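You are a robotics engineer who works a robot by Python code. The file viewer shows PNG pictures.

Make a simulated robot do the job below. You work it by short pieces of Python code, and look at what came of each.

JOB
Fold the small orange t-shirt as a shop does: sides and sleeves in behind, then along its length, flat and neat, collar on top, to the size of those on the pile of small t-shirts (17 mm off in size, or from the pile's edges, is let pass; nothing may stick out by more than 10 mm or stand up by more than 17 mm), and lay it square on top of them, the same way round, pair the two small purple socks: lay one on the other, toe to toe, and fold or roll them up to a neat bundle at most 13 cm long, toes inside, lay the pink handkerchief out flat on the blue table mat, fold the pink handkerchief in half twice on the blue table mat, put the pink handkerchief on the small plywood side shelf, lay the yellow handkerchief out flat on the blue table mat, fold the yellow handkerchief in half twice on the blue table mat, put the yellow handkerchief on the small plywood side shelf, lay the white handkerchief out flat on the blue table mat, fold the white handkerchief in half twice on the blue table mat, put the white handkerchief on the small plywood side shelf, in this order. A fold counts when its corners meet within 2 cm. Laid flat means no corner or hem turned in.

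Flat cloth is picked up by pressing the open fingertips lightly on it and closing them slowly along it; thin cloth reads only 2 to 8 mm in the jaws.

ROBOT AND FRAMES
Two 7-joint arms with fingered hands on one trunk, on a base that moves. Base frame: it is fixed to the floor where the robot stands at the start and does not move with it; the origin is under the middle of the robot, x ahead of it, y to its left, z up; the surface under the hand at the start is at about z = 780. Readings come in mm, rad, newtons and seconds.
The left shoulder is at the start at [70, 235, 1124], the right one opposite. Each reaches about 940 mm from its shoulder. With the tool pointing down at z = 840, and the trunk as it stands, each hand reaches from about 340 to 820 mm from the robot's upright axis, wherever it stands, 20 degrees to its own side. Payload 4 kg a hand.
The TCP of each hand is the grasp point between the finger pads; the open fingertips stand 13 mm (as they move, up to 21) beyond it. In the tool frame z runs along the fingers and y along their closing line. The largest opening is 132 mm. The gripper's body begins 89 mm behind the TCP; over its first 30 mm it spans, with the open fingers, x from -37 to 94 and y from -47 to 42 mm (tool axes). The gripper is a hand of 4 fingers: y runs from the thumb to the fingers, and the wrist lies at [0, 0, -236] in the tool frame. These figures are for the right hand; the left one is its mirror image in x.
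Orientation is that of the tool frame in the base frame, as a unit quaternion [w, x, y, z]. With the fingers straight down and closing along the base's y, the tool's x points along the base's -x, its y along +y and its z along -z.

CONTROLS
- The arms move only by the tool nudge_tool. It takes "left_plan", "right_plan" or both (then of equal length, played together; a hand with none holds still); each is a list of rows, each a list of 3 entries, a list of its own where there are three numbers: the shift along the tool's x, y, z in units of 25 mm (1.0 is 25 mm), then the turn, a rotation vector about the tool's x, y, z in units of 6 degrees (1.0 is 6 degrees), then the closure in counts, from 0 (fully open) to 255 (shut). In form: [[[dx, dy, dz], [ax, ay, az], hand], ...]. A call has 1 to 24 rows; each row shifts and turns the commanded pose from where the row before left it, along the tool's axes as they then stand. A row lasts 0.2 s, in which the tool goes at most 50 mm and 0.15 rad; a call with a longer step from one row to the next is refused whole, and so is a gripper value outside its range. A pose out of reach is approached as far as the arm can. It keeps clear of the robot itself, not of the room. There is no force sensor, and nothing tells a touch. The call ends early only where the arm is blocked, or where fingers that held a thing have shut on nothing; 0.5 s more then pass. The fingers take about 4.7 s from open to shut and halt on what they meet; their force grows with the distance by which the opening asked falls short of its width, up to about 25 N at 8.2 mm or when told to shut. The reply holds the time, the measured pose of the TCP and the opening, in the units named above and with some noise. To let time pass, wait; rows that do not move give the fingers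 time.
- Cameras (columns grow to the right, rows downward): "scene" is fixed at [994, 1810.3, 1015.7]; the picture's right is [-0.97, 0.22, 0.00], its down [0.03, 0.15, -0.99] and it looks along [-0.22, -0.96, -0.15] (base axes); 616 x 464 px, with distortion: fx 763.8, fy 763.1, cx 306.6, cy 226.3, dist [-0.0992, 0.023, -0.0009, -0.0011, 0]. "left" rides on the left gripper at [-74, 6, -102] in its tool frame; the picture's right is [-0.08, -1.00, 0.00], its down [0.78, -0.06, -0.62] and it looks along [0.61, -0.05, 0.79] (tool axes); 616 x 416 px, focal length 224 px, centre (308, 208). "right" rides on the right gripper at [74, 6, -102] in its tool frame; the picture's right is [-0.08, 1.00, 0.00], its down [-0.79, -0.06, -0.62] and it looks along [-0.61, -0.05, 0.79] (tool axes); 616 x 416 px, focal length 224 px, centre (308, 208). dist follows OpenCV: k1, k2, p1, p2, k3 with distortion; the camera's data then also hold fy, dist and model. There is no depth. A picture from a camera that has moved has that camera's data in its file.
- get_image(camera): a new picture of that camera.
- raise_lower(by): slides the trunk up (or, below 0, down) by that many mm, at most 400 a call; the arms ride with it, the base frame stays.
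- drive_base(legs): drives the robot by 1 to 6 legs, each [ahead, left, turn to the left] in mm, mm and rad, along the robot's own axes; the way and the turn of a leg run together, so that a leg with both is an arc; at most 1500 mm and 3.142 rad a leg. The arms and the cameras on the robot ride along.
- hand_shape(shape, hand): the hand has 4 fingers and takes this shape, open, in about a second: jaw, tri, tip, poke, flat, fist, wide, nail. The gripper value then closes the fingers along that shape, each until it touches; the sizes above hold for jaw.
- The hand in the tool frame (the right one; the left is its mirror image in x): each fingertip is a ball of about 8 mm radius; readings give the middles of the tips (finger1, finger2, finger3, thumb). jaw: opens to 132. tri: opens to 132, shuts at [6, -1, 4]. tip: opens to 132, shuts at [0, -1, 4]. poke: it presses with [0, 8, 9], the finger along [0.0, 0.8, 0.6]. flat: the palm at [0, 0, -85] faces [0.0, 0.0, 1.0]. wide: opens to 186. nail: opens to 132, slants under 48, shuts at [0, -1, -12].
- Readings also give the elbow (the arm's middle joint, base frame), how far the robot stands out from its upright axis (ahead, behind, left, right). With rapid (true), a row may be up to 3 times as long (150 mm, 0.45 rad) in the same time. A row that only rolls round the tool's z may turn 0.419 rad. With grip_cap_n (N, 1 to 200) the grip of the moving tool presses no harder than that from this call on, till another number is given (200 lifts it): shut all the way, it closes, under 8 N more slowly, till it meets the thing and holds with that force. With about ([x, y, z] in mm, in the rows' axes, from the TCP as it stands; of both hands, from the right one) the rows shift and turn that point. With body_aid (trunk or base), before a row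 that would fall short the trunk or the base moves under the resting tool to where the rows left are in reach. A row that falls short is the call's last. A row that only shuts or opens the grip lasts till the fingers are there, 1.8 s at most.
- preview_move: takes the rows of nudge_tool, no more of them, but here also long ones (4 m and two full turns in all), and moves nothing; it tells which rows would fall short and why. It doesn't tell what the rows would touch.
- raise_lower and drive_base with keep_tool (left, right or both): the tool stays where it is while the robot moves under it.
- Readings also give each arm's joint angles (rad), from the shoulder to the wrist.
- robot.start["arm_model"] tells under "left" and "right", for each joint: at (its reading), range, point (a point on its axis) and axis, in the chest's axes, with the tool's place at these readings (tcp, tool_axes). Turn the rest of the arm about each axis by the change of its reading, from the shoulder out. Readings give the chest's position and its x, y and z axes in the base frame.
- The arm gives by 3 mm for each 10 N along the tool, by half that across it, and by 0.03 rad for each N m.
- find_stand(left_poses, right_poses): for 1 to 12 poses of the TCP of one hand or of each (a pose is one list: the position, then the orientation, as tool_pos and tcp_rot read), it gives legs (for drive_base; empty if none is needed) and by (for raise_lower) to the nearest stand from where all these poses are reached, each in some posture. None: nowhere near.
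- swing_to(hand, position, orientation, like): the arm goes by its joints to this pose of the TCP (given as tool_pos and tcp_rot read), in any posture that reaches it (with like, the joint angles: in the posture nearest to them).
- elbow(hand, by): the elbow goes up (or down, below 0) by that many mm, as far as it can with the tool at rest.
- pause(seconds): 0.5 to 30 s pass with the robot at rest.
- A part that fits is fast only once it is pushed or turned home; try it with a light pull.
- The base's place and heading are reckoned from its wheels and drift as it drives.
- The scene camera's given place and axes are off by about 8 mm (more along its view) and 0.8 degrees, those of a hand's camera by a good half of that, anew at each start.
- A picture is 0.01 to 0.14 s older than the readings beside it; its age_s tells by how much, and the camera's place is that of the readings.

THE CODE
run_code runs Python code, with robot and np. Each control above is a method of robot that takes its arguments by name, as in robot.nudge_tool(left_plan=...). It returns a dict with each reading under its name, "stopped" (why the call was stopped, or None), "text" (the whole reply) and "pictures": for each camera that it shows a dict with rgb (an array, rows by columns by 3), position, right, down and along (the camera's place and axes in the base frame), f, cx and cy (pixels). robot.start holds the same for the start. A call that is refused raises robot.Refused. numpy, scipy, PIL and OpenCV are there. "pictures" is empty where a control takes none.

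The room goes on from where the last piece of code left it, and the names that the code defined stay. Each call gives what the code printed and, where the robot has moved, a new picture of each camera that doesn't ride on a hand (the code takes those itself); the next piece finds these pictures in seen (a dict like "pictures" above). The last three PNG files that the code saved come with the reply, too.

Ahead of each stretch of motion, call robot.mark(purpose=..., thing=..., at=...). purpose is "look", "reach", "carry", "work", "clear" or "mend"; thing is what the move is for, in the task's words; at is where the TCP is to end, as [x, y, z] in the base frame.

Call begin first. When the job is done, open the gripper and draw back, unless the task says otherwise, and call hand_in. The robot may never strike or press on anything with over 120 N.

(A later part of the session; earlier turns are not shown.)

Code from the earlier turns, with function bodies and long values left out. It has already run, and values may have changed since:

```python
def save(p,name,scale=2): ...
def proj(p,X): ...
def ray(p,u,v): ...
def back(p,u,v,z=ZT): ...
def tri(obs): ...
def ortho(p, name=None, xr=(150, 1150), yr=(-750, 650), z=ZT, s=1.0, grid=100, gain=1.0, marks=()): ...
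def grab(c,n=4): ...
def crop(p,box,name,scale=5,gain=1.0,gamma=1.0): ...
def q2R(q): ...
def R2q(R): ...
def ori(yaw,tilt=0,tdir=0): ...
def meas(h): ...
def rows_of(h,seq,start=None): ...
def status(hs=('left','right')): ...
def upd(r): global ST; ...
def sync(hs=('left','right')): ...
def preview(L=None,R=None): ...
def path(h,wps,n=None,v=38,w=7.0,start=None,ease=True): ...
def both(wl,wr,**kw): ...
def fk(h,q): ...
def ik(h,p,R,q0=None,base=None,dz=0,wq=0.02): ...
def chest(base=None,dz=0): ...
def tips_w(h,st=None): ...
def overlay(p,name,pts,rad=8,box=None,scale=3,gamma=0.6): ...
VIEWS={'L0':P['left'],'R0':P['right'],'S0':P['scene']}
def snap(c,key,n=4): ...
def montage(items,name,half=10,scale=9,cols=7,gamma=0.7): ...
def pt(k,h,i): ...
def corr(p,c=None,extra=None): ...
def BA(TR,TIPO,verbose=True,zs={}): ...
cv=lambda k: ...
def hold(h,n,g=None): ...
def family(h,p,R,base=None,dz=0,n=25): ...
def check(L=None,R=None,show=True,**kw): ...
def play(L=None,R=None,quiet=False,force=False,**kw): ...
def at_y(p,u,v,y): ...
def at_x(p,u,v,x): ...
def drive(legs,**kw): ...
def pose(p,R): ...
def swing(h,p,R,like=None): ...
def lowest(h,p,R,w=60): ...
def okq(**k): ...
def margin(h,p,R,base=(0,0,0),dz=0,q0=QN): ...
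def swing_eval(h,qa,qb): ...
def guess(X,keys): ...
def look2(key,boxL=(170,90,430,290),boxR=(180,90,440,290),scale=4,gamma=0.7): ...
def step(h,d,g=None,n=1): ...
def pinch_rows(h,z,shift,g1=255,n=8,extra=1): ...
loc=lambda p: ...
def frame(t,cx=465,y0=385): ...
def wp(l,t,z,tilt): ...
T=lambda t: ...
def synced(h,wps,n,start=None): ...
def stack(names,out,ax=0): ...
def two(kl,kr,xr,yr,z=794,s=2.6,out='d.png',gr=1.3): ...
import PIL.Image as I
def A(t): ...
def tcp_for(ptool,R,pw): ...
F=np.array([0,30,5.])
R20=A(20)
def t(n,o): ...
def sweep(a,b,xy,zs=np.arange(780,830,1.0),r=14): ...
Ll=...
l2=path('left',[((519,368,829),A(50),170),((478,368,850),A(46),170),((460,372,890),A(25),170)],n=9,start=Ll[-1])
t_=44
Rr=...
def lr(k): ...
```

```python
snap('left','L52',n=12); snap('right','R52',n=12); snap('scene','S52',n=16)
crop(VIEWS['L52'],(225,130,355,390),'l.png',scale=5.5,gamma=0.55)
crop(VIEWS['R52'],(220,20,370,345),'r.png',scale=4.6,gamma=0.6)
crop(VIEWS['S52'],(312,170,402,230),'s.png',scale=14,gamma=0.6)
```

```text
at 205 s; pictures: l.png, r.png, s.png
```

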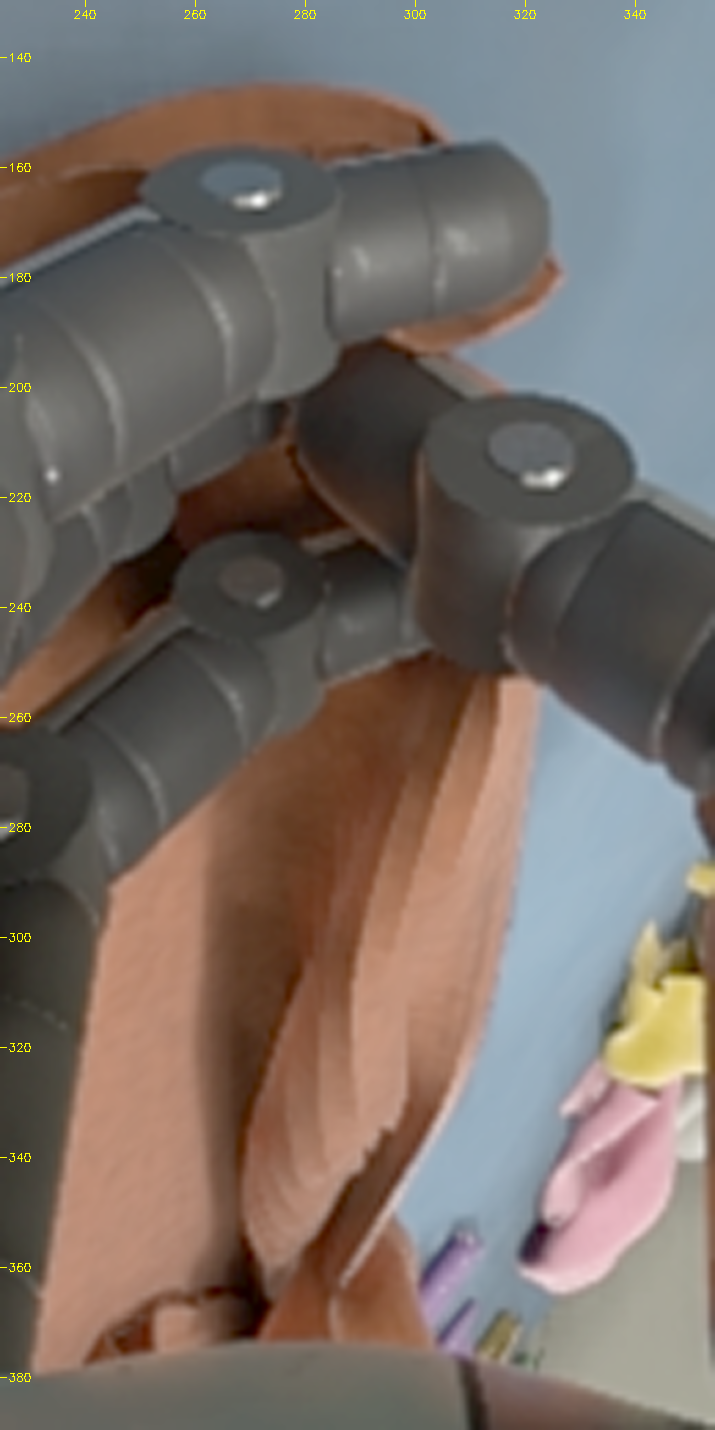

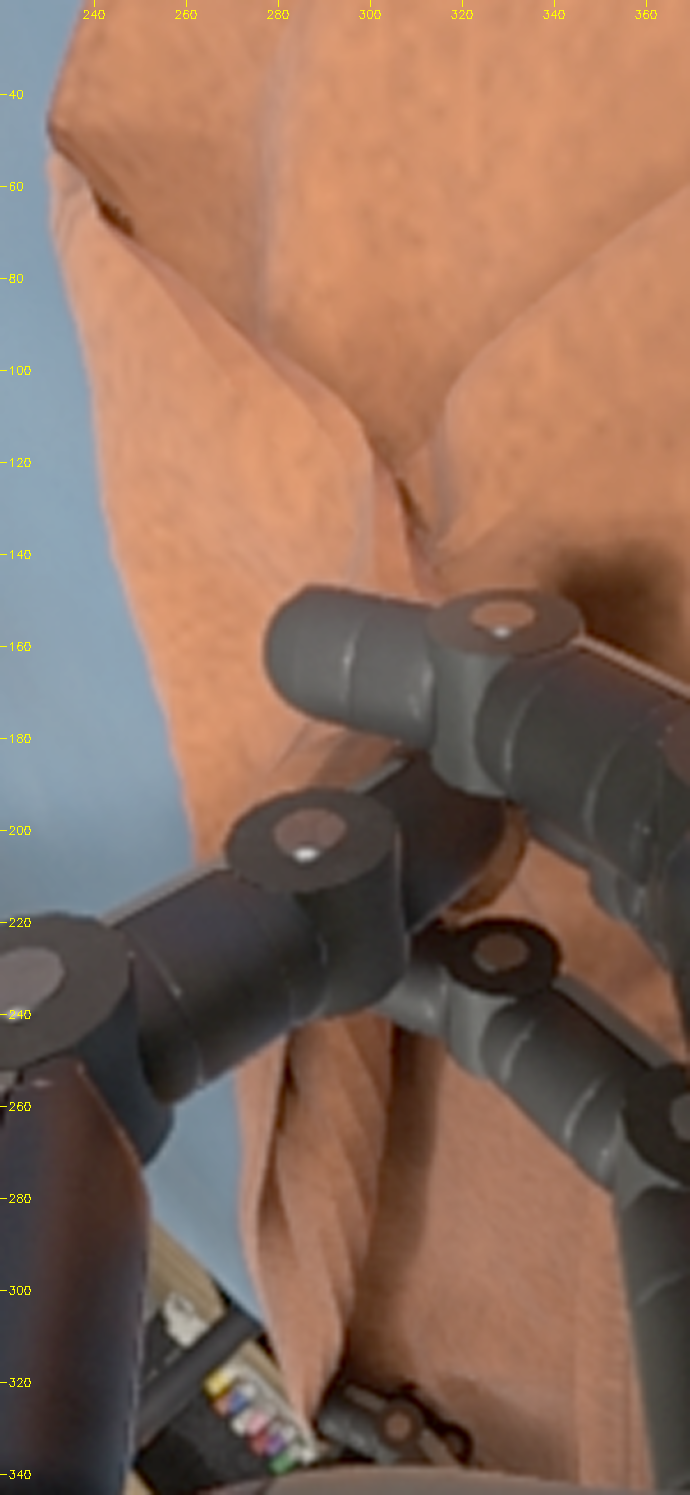

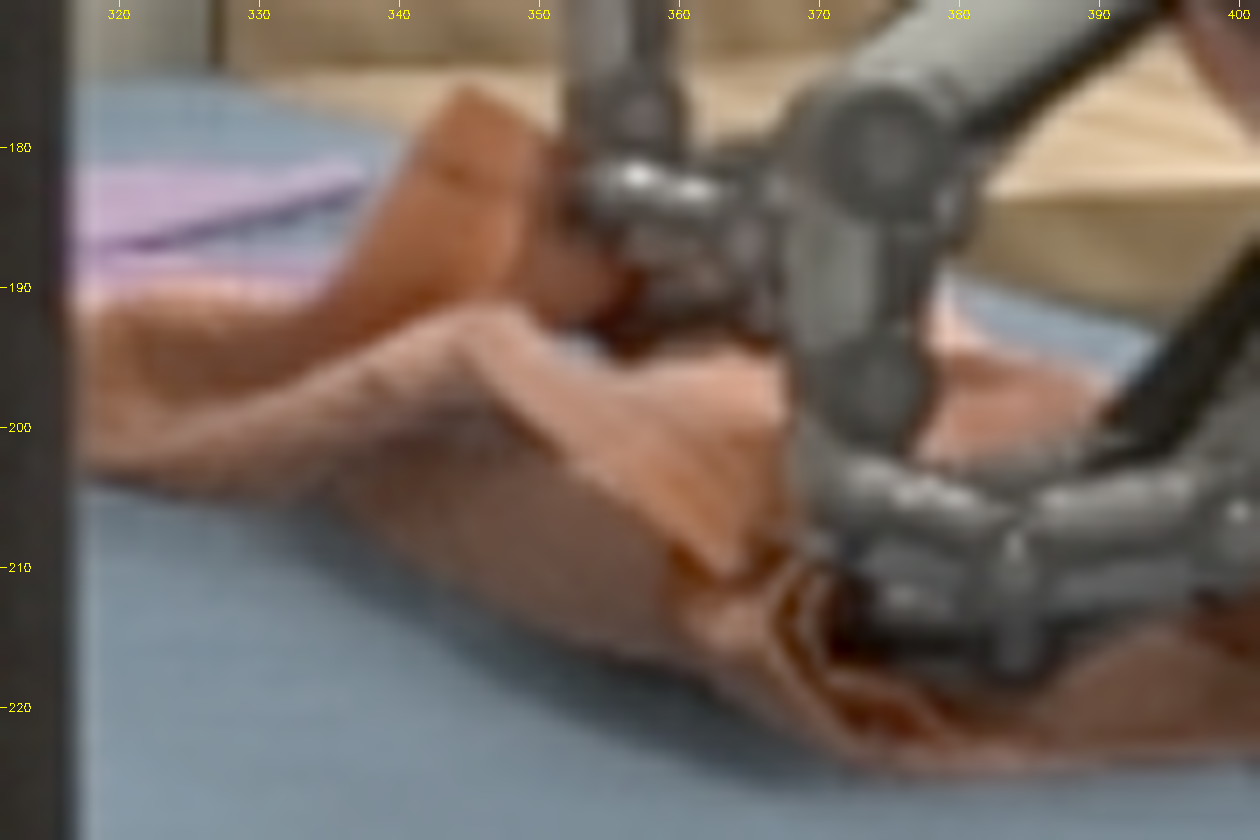

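```python
S,Lc,Rc=cv('S52'),cv('L52'),cv('R52')
def ony(p,u,v,y):
    d=ray(p,u,v); return p['position']+d*(y-p['position'][1])/d[1]
for uv in [(373,223),(366,215),(369,210),(361,214),(364,210),(446,215)]: print(uv,ony(S,*uv,392))
for uv,y in [((346,191.5),230),((346,191.5),180),((335,204),180),((350,213),300),((317,200),20),((345,176),130),((323,202),80)]: print(uv,ony(S,*uv,y))
print('shoulder corner',back(Rc,231,47,800),back(Rc,231,47,810),back(Rc,231,47,815))
# side seam top: epipolar match left/right silhouettes
for (u,v) in [(323,260),(319,300),(312,325),(303,340),(287,362)]:
    print((u,v),[ (z,back(Lc,u,v,z).round(0).tolist(),proj(Rc,back(Lc,u,v,z)).round(0).tolist(),proj(S,back(Lc,u,v,z)).round(0).tolist()) for z in (815,825,835)])
```

```text
(373, 223) [509.5 392.  787. ]
(366, 215) [524.2 392.  803.7]
(369, 210) [517.9 392.  813.4]
(361, 214) [534.6 392.  806.2]
(364, 210) [528.3 392.  813.9]
(446, 215) [352.5 392.  795.9]
(346, 191.5) [516.9 230.  832.8]
(346, 191.5) [502.  180.  826.8]
(335, 204) [527.9 180.  799.6]
(350, 213) [529.3 300.  795.5]
(317, 200) [528.3  20.  789.6]
(345, 176) [489.3 130.  857. ]
(323, 202) [529.1  80.  792. ]
shoulder corner [549.6  14.1 800. ] [532.6  13.7 810. ] [524.1  13.5 815. ]
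(323, 260) [(815, [552.0, 278.0, 815.0], [271.0, 278.0], [337.0, 203.0]), (825, [534.0, 302.0, 825.0], [276.0, 301.0], [348.0, 199.0]), (835, [517.0, 326.0, 835.0], [281.0, 323.0], [359.0, 195.0])]
(319, 300) [(815, [559.0, 197.0, 815.0], [256.0, 235.0], [323.0, 199.0]), (825, [541.0, 233.0, 825.0], [264.0, 267.0], [336.0, 196.0]), (835, [522.0, 269.0, 835.0], [272.0, 298.0], [349.0, 193.0])]
(312, 325) [(815, [553.0, 142.0, 815.0], [249.0, 200.0], [320.0, 196.0]), (825, [536.0, 186.0, 825.0], [260.0, 243.0], [332.0, 193.0]), (835, [518.0, 230.0, 835.0], [269.0, 282.0], [346.0, 191.0])]
(303, 340) [(815, [537.0, 126.0, 815.0], [256.0, 193.0], [325.0, 195.0]), (825, [521.0, 172.0, 825.0], [266.0, 240.0], [337.0, 192.0]), (835, [506.0, 219.0, 835.0], [274.0, 282.0], [349.0, 190.0])]
(287, 362) [(815, [507.0, 116.0, 815.0], [274.0, 196.0], [336.0, 194.0]), (825, [496.0, 164.0, 825.0], [281.0, 247.0], [347.0, 191.0]), (835, [485.0, 212.0, 835.0], [287.0, 291.0], [358.0, 189.0])]
at 205 s; pictures: none, as the robot has not moved
```

```python
robot.mark(purpose='work',thing='small orange t-shirt (fold far side and sleeve in)',at=[440,82,824])
Ll,Rr=both([((484,371,815),A(48),255)],[((440,80,824),A(42),255)],n=4)
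play(L=Ll,R=Rr)
snap('left','L53',n=6); snap('right','R53',n=6); snap('scene','S53',n=12)
crop(VIEWS['L53'],(205,130,375,390),'l.png',scale=4.5,gamma=0.55)
crop(VIEWS['R53'],(190,0,370,345),'r.png',scale=3.6,gamma=0.6)
crop(VIEWS['S53'],(312,170,412,230),'s.png',scale=12,gamma=0.6)
```

```text
left pos [483.9 371.7 815.1] err [-0.1  0.7  0.1] rot err deg [-0.1  0.3  0.1] w 0.0 g 255 
   q [1.3, 1.292, -2.149, 2.395, 0.216, -1.068, -1.607] elbow [181.0, 665.0, 1145.2] 
   tips [[-23.0, -4.4, -0.8], [0.1, 16.0, 6.9], [22.8, -4.2, -0.8], [0.1, 2.1, -2.2]]
right pos [440.7  80.  822.7] err [ 0.7  0.  -1.3] rot err deg [ 0.1 -0.2 -0.1] w 0.0 g 255 
   q [1.85, -0.286, -2.278, 2.231, -1.419, -0.695, 1.058] elbow [388.1, -11.9, 1265.0] 
   tips [[22.3, -7.9, -0.9], [0.4, 15.8, 8.8], [-23.0, -7.0, -0.1], [0.0, 4.3, -2.4]]
t 206.2 base [-3.0, 103.0, 0.004] chest [14.0, 104.9, 1195.0] stopped None
at 206 s; pictures: scene, l.png, r.png, s.png
```

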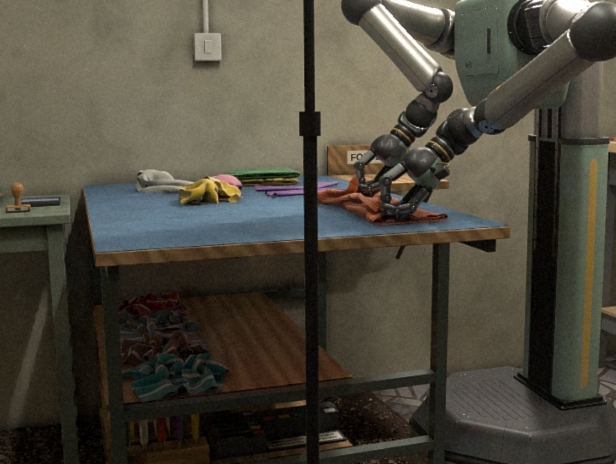

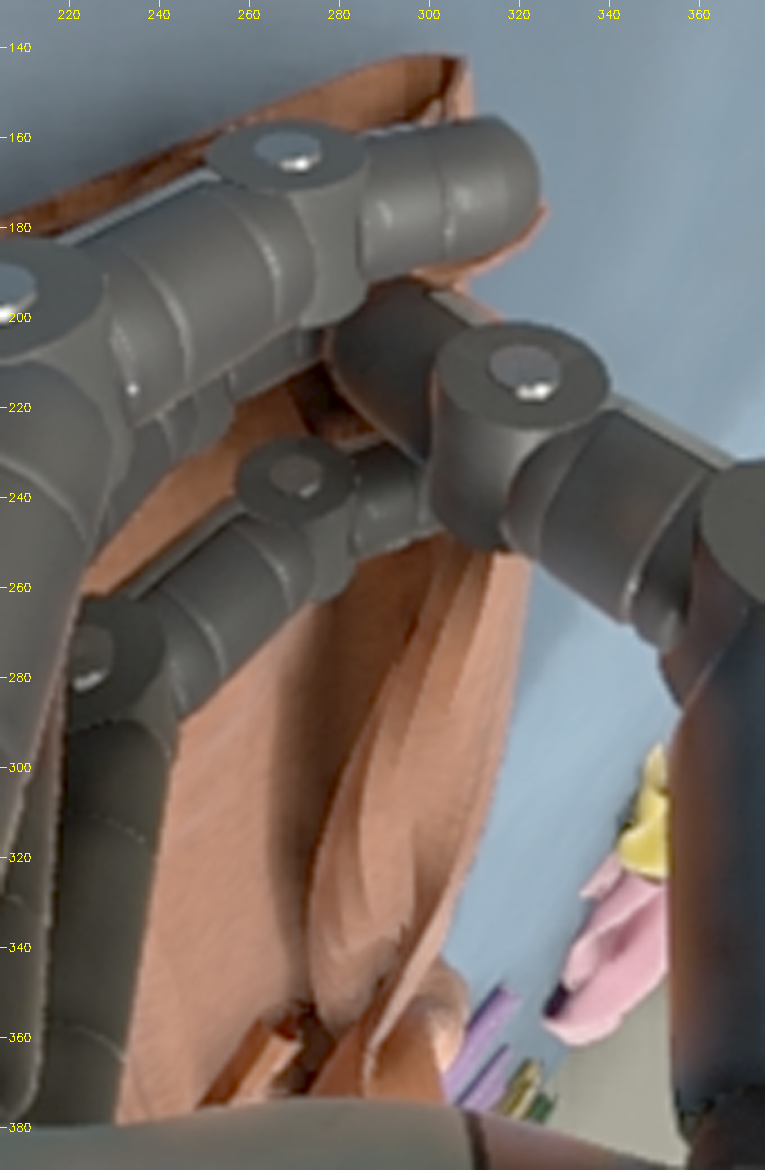

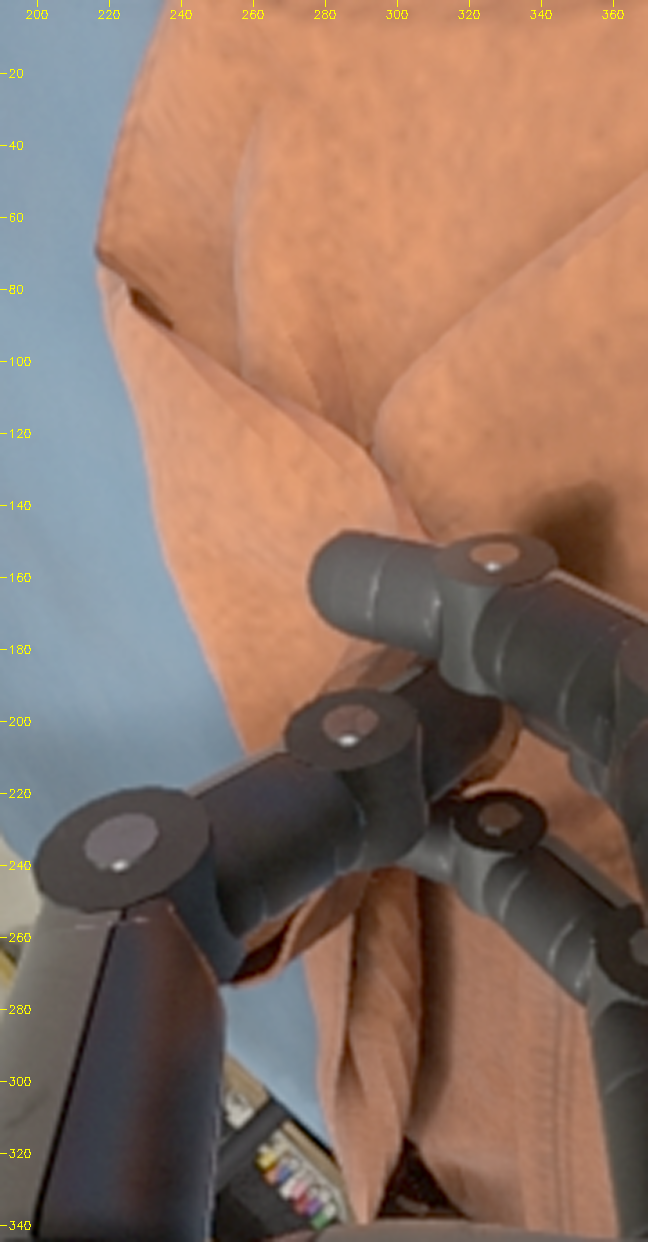

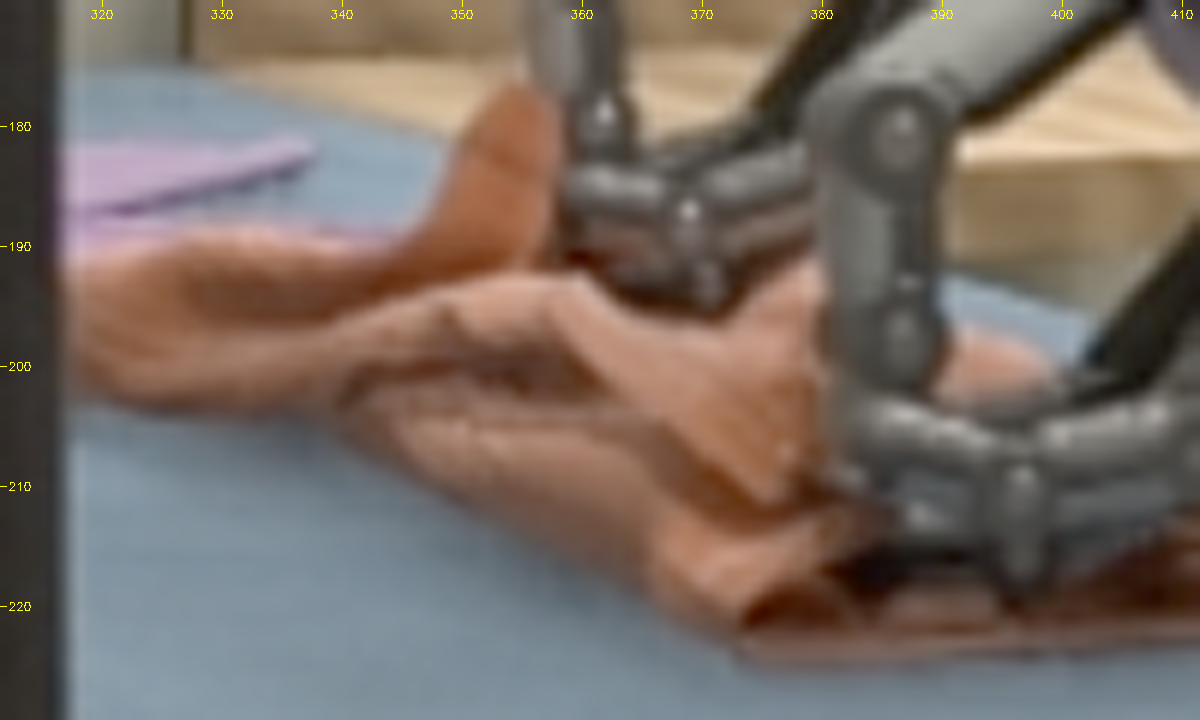

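```python
robot.mark(purpose='work',thing='small orange t-shirt (lay the far side flat)',at=[440,371,816])
l1=path('left',[((497,371,815),A(15),170)],n=7,ease=False)
l2=path('left',[((465,371,815),A(2),170),((438,371,816),A(-8),170)],n=5,start=l1[-1],ease=False)
l3=path('left',[((432,368,845),A(-8),170),((470,350,890),A(-2),170)],n=5,start=l2[-1])
play(L=l1+l2+l3)
snap('left','L54',n=6); snap('right','R54',n=6); snap('scene','S54',n=12)
crop(VIEWS['L54'],(170,60,430,380),'l.png',scale=3.6,gamma=0.6)
ortho(cv('L54'),'d.png',xr=(300,620),yr=(-80,420),z=795,s=2.4,grid=50,gain=1.3)
crop(VIEWS['S54'],(310,165,460,235),'s.png',scale=9,gamma=0.6)
```

```text
left pos [470.7 350.9 890.5] err [0.7 0.9 0.5] rot err deg [ 0.  -0.2  0.2] w 43.0 g 170 
   q [1.981, 0.831, -2.059, 2.053, -1.295, 0.175, -0.393] elbow [309.0, 576.1, 1282.0] 
   tips [[-23.0, 29.8, 5.9], [0.1, 30.0, 5.9], [22.7, 29.6, 6.4], [0.0, -31.9, 4.0]]
t 210.1 base [-3.0, 103.0, 0.004] chest [14.9, 104.3, 1195.3] stopped None
at 210 s; pictures: scene, l.png, d.png, s.png
```

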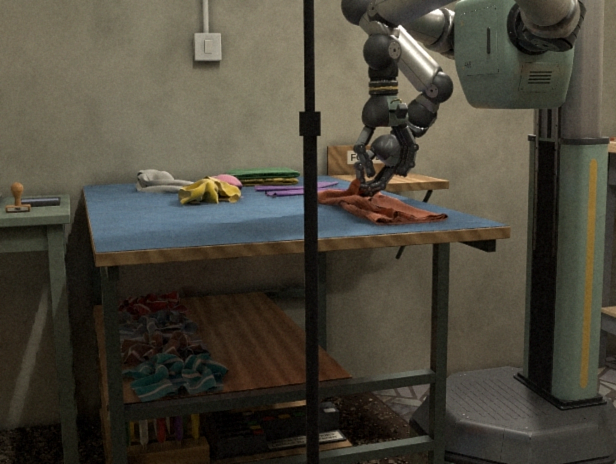

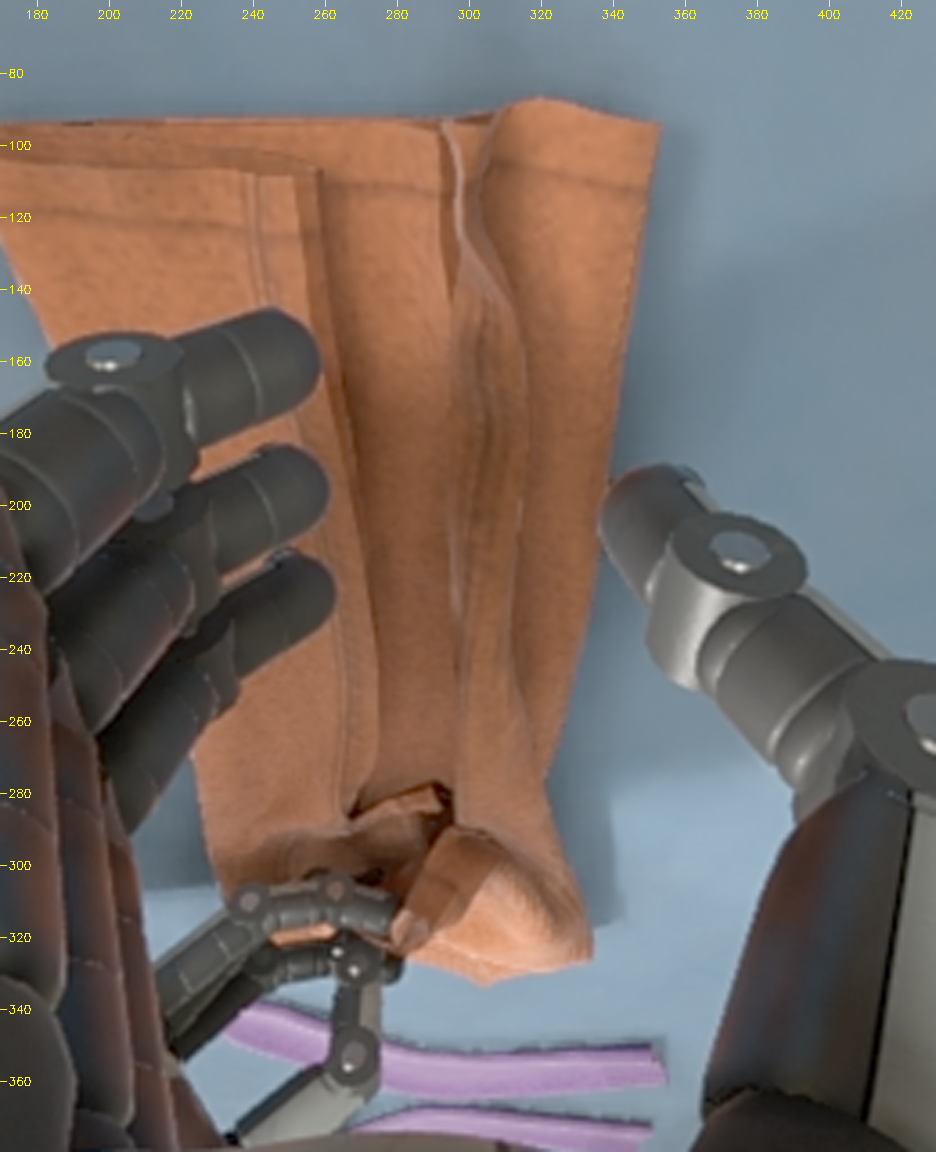

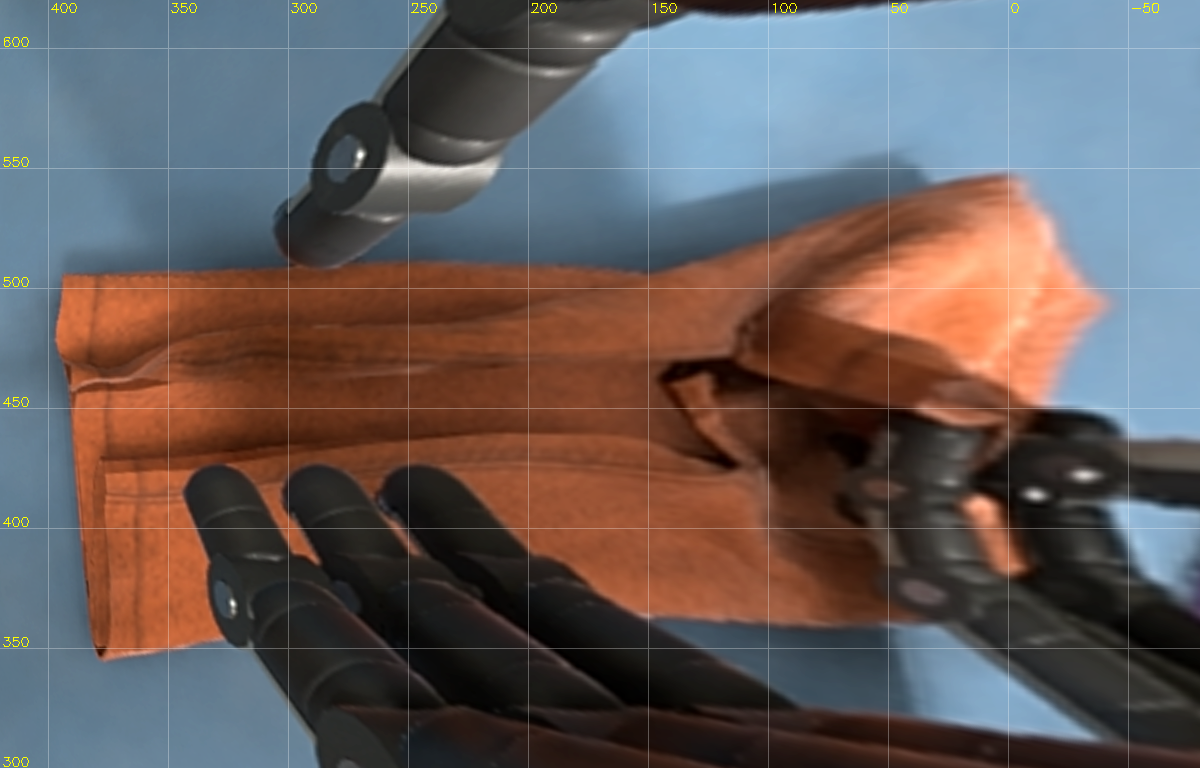

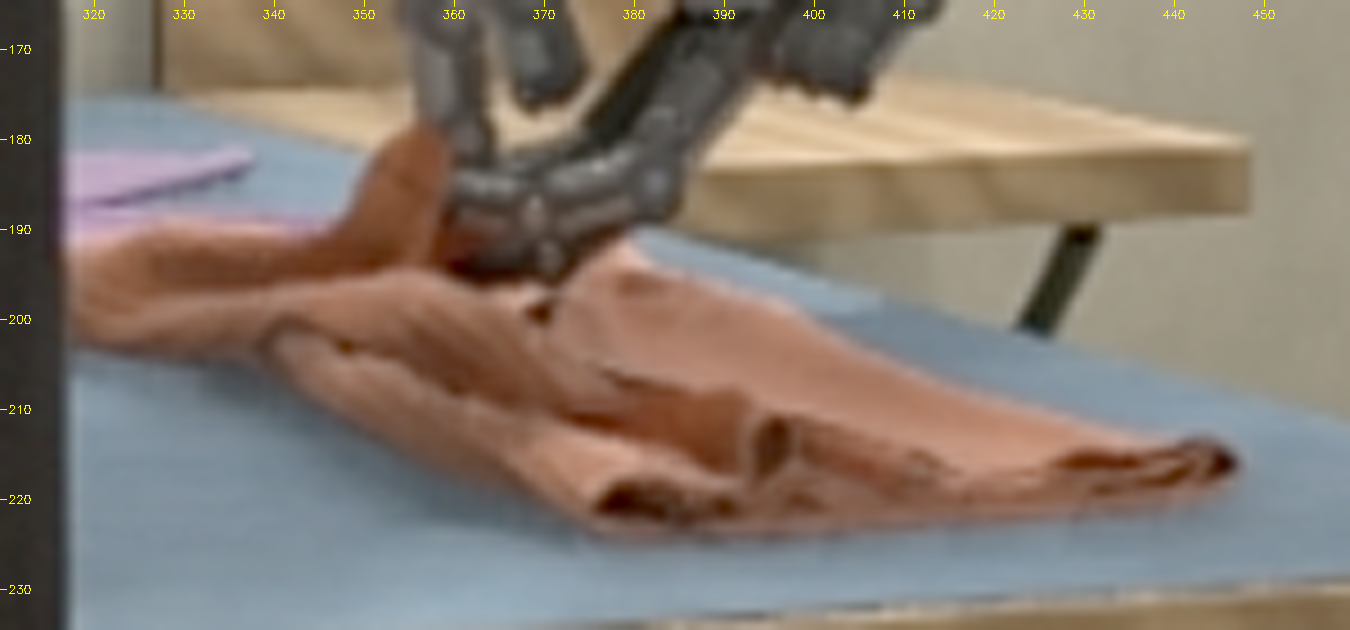

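```python
robot.mark(purpose='work',thing='small orange t-shirt (lay the far sleeve flat)',at=[378,84,823])
r1=path('right',[((452,82,823),A(15),170)],n=7,ease=False)
r2=path('right',[((415,84,823),A(4),170),((378,86,823),A(-5),170)],n=5,start=r1[-1],ease=False)
r3=path('right',[((376,76,855),A(-5),170),((470,20,905),A(0),170)],n=6,start=r2[-1])
play(R=r1+r2+r3)
snap('left','L55',n=6); snap('right','R55',n=6); snap('scene','S55',n=12)
crop(VIEWS['R55'],(170,30,450,340),'r.png',scale=3.6,gamma=0.6)
two('L55','R55',(300,600),(-80,420),z=797,s=2.4)
crop(VIEWS['S55'],(310,165,460,235),'s.png',scale=9,gamma=0.6)
```

```text
right pos [469.9  19.8 903.7] err [-0.1 -0.2 -1.3] rot err deg [ 0.1  0.2 -0.2] w 43.8 g 170 
   q [2.037, 0.374, -2.059, 1.998, -1.114, 0.262, 0.009] elbow [372.9, -234.2, 1331.1] 
   tips [[22.9, 29.6, 5.5], [0.2, 29.5, 5.1], [-23.1, 29.9, 5.0], [0.1, -31.5, 3.9]]
t 214.3 base [-3.0, 103.0, 0.004] chest [15.1, 103.7, 1194.9] stopped None
at 214 s; pictures: scene, _b.png, d.png, s.png
```

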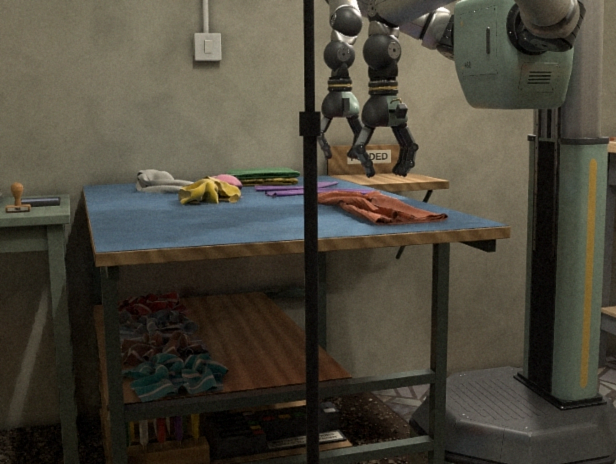

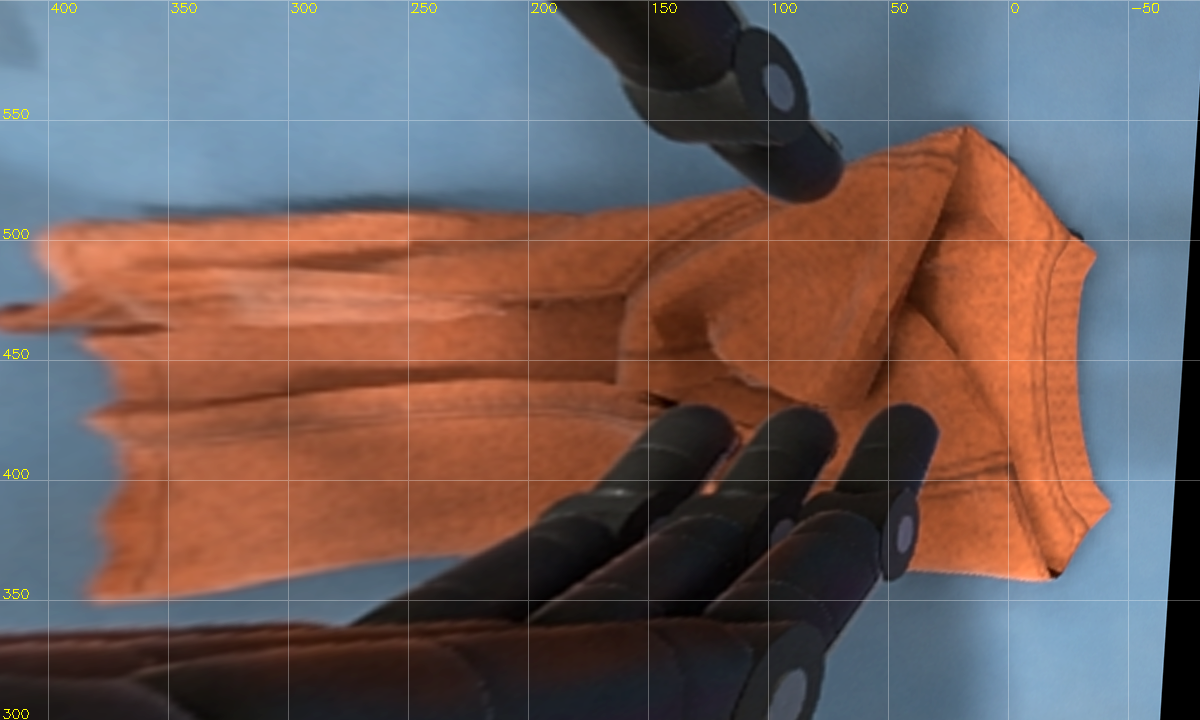

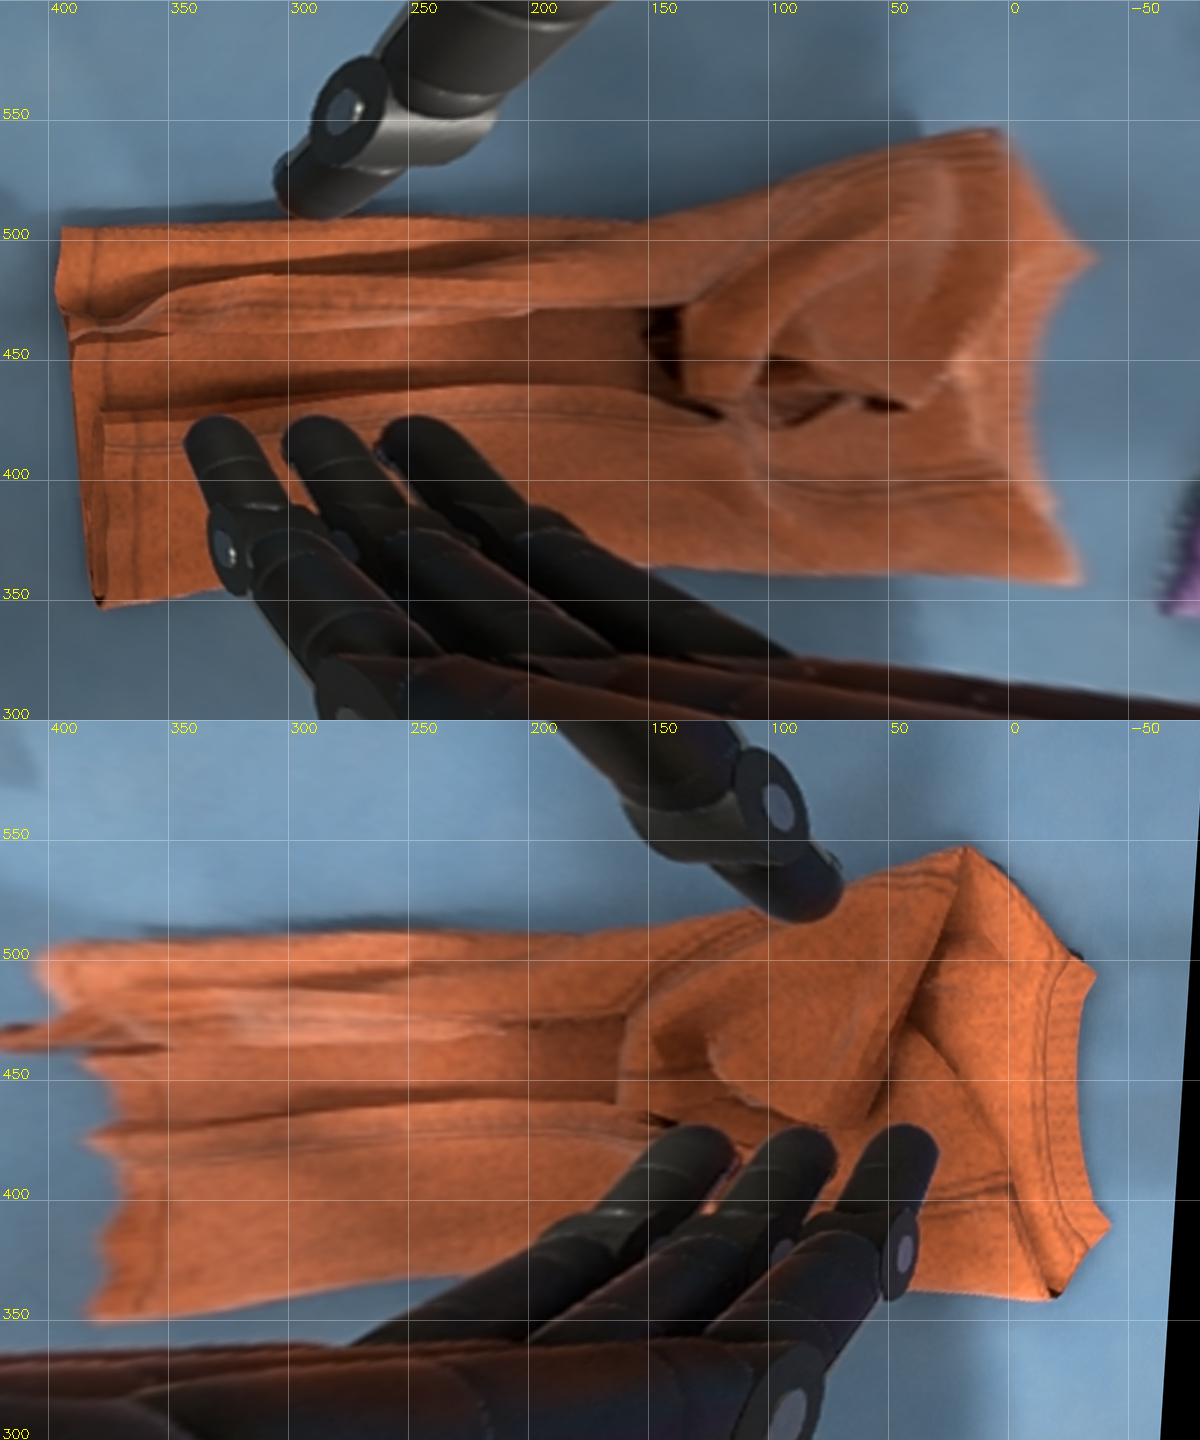

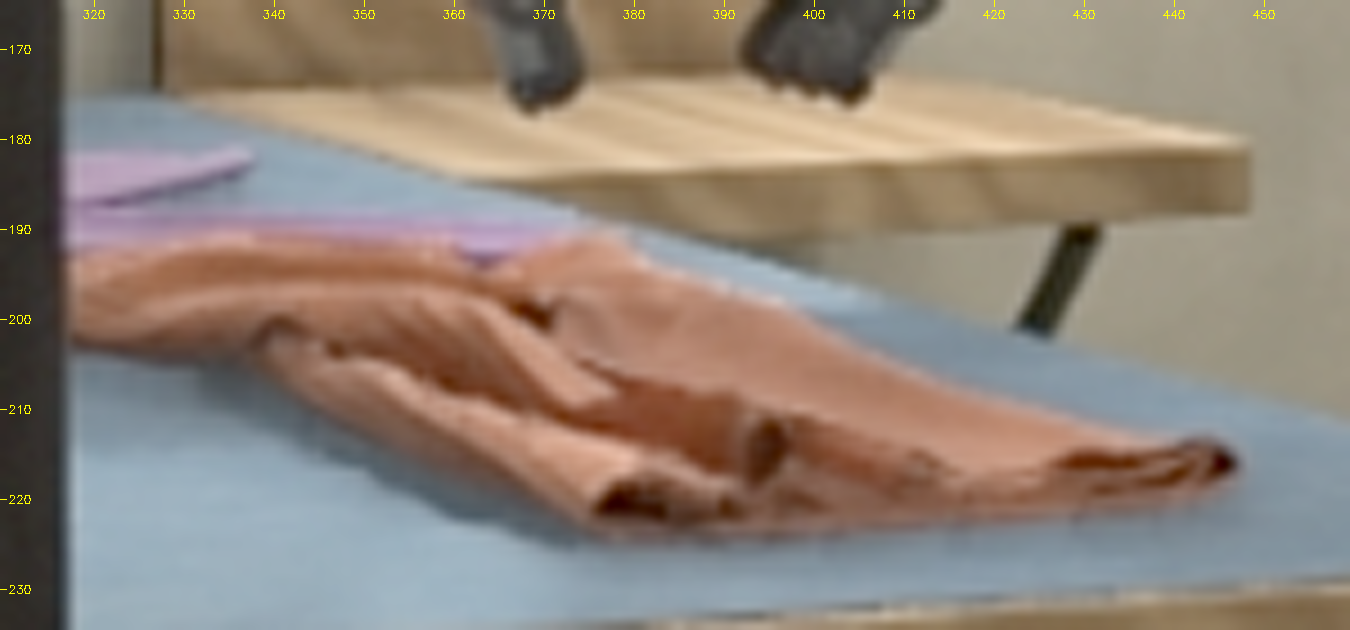

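```python
robot.mark(purpose='work',thing='small orange t-shirt (even out the side folds)',at=[420,237,820])
F100=np.array([0,48.5,5.])
l1=path('left',[(tcp_for(F100,R20,(430,250,835)),R20,100),(tcp_for(F100,R20,(426,240,798.3)),R20,100)],n=9)
l2=path('left',[(tcp_for(F100,R20,(378,238,798.3)),R20,100)],n=5,start=l1[-1],ease=False)
Rq=ori(163,20,-17)
r1=path('right',[(tcp_for(F,R20,(510,56,840)),R20,170),(tcp_for(F,R20,(512,62,800.5)),R20,170)],n=9)
r2=path('right',[(tcp_for(F,Rq,(484,55,800.5)),Rq,170)],n=5,start=r1[-1],ease=False)
play(L=l1+l2,R=r1+r2)
print(tips_w('left'),tips_w('right'))
snap('left','L56',n=6); snap('right','R56',n=6); snap('scene','S56',n=12)
two('L56','R56',(280,600),(-80,420),z=797,s=2.4)
crop(VIEWS['S56'],(310,165,460,235),'s.png',scale=9,gamma=0.6)
```

```text
left pos [422.9 239.  820.3] err [1.  1.  0.7] rot err deg [-0.2 -0.2 -0. ] w 79.4 g 100 
   q [1.778, 0.496, -2.1, 2.375, -1.227, -0.527, 0.255] elbow [384.1, 479.1, 1244.1] 
   tips [[-22.4, 46.6, 6.2], [0.1, 48.4, 6.2], [23.0, 46.9, 5.2], [0.2, -50.2, 3.8]]
right pos [509.4  47.4 814.1] err [ 0.1  0.1 -1.4] rot err deg [ 0.   0.1 -0.1] w 43.0 g 170 
   q [1.848, 0.136, -2.15, 1.937, -1.134, -0.246, 0.483] elbow [408.0, -153.9, 1273.1] 
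   tips [[22.9, 29.6, 5.5], [0.2, 29.5, 5.1], [-23.1, 29.1, 5.4], [0.1, -31.5, 3.9]]
t 217.5 base [-3.0, 103.0, 0.004] chest [15.0, 103.4, 1195.2] stopped None
[[381.3 261.4 798.3]
 [379.6 238.9 797.8]
 [380.7 216.  799.3]
 [471.3 238.8 834.1]] [[477.9  33.1 798.8]
 [484.5  54.9 799.2]
 [491.8  77.  799.1]
 [538.9  38.2 821.2]]
at 218 s; pictures: scene, _b.png, d.png, s.png
```

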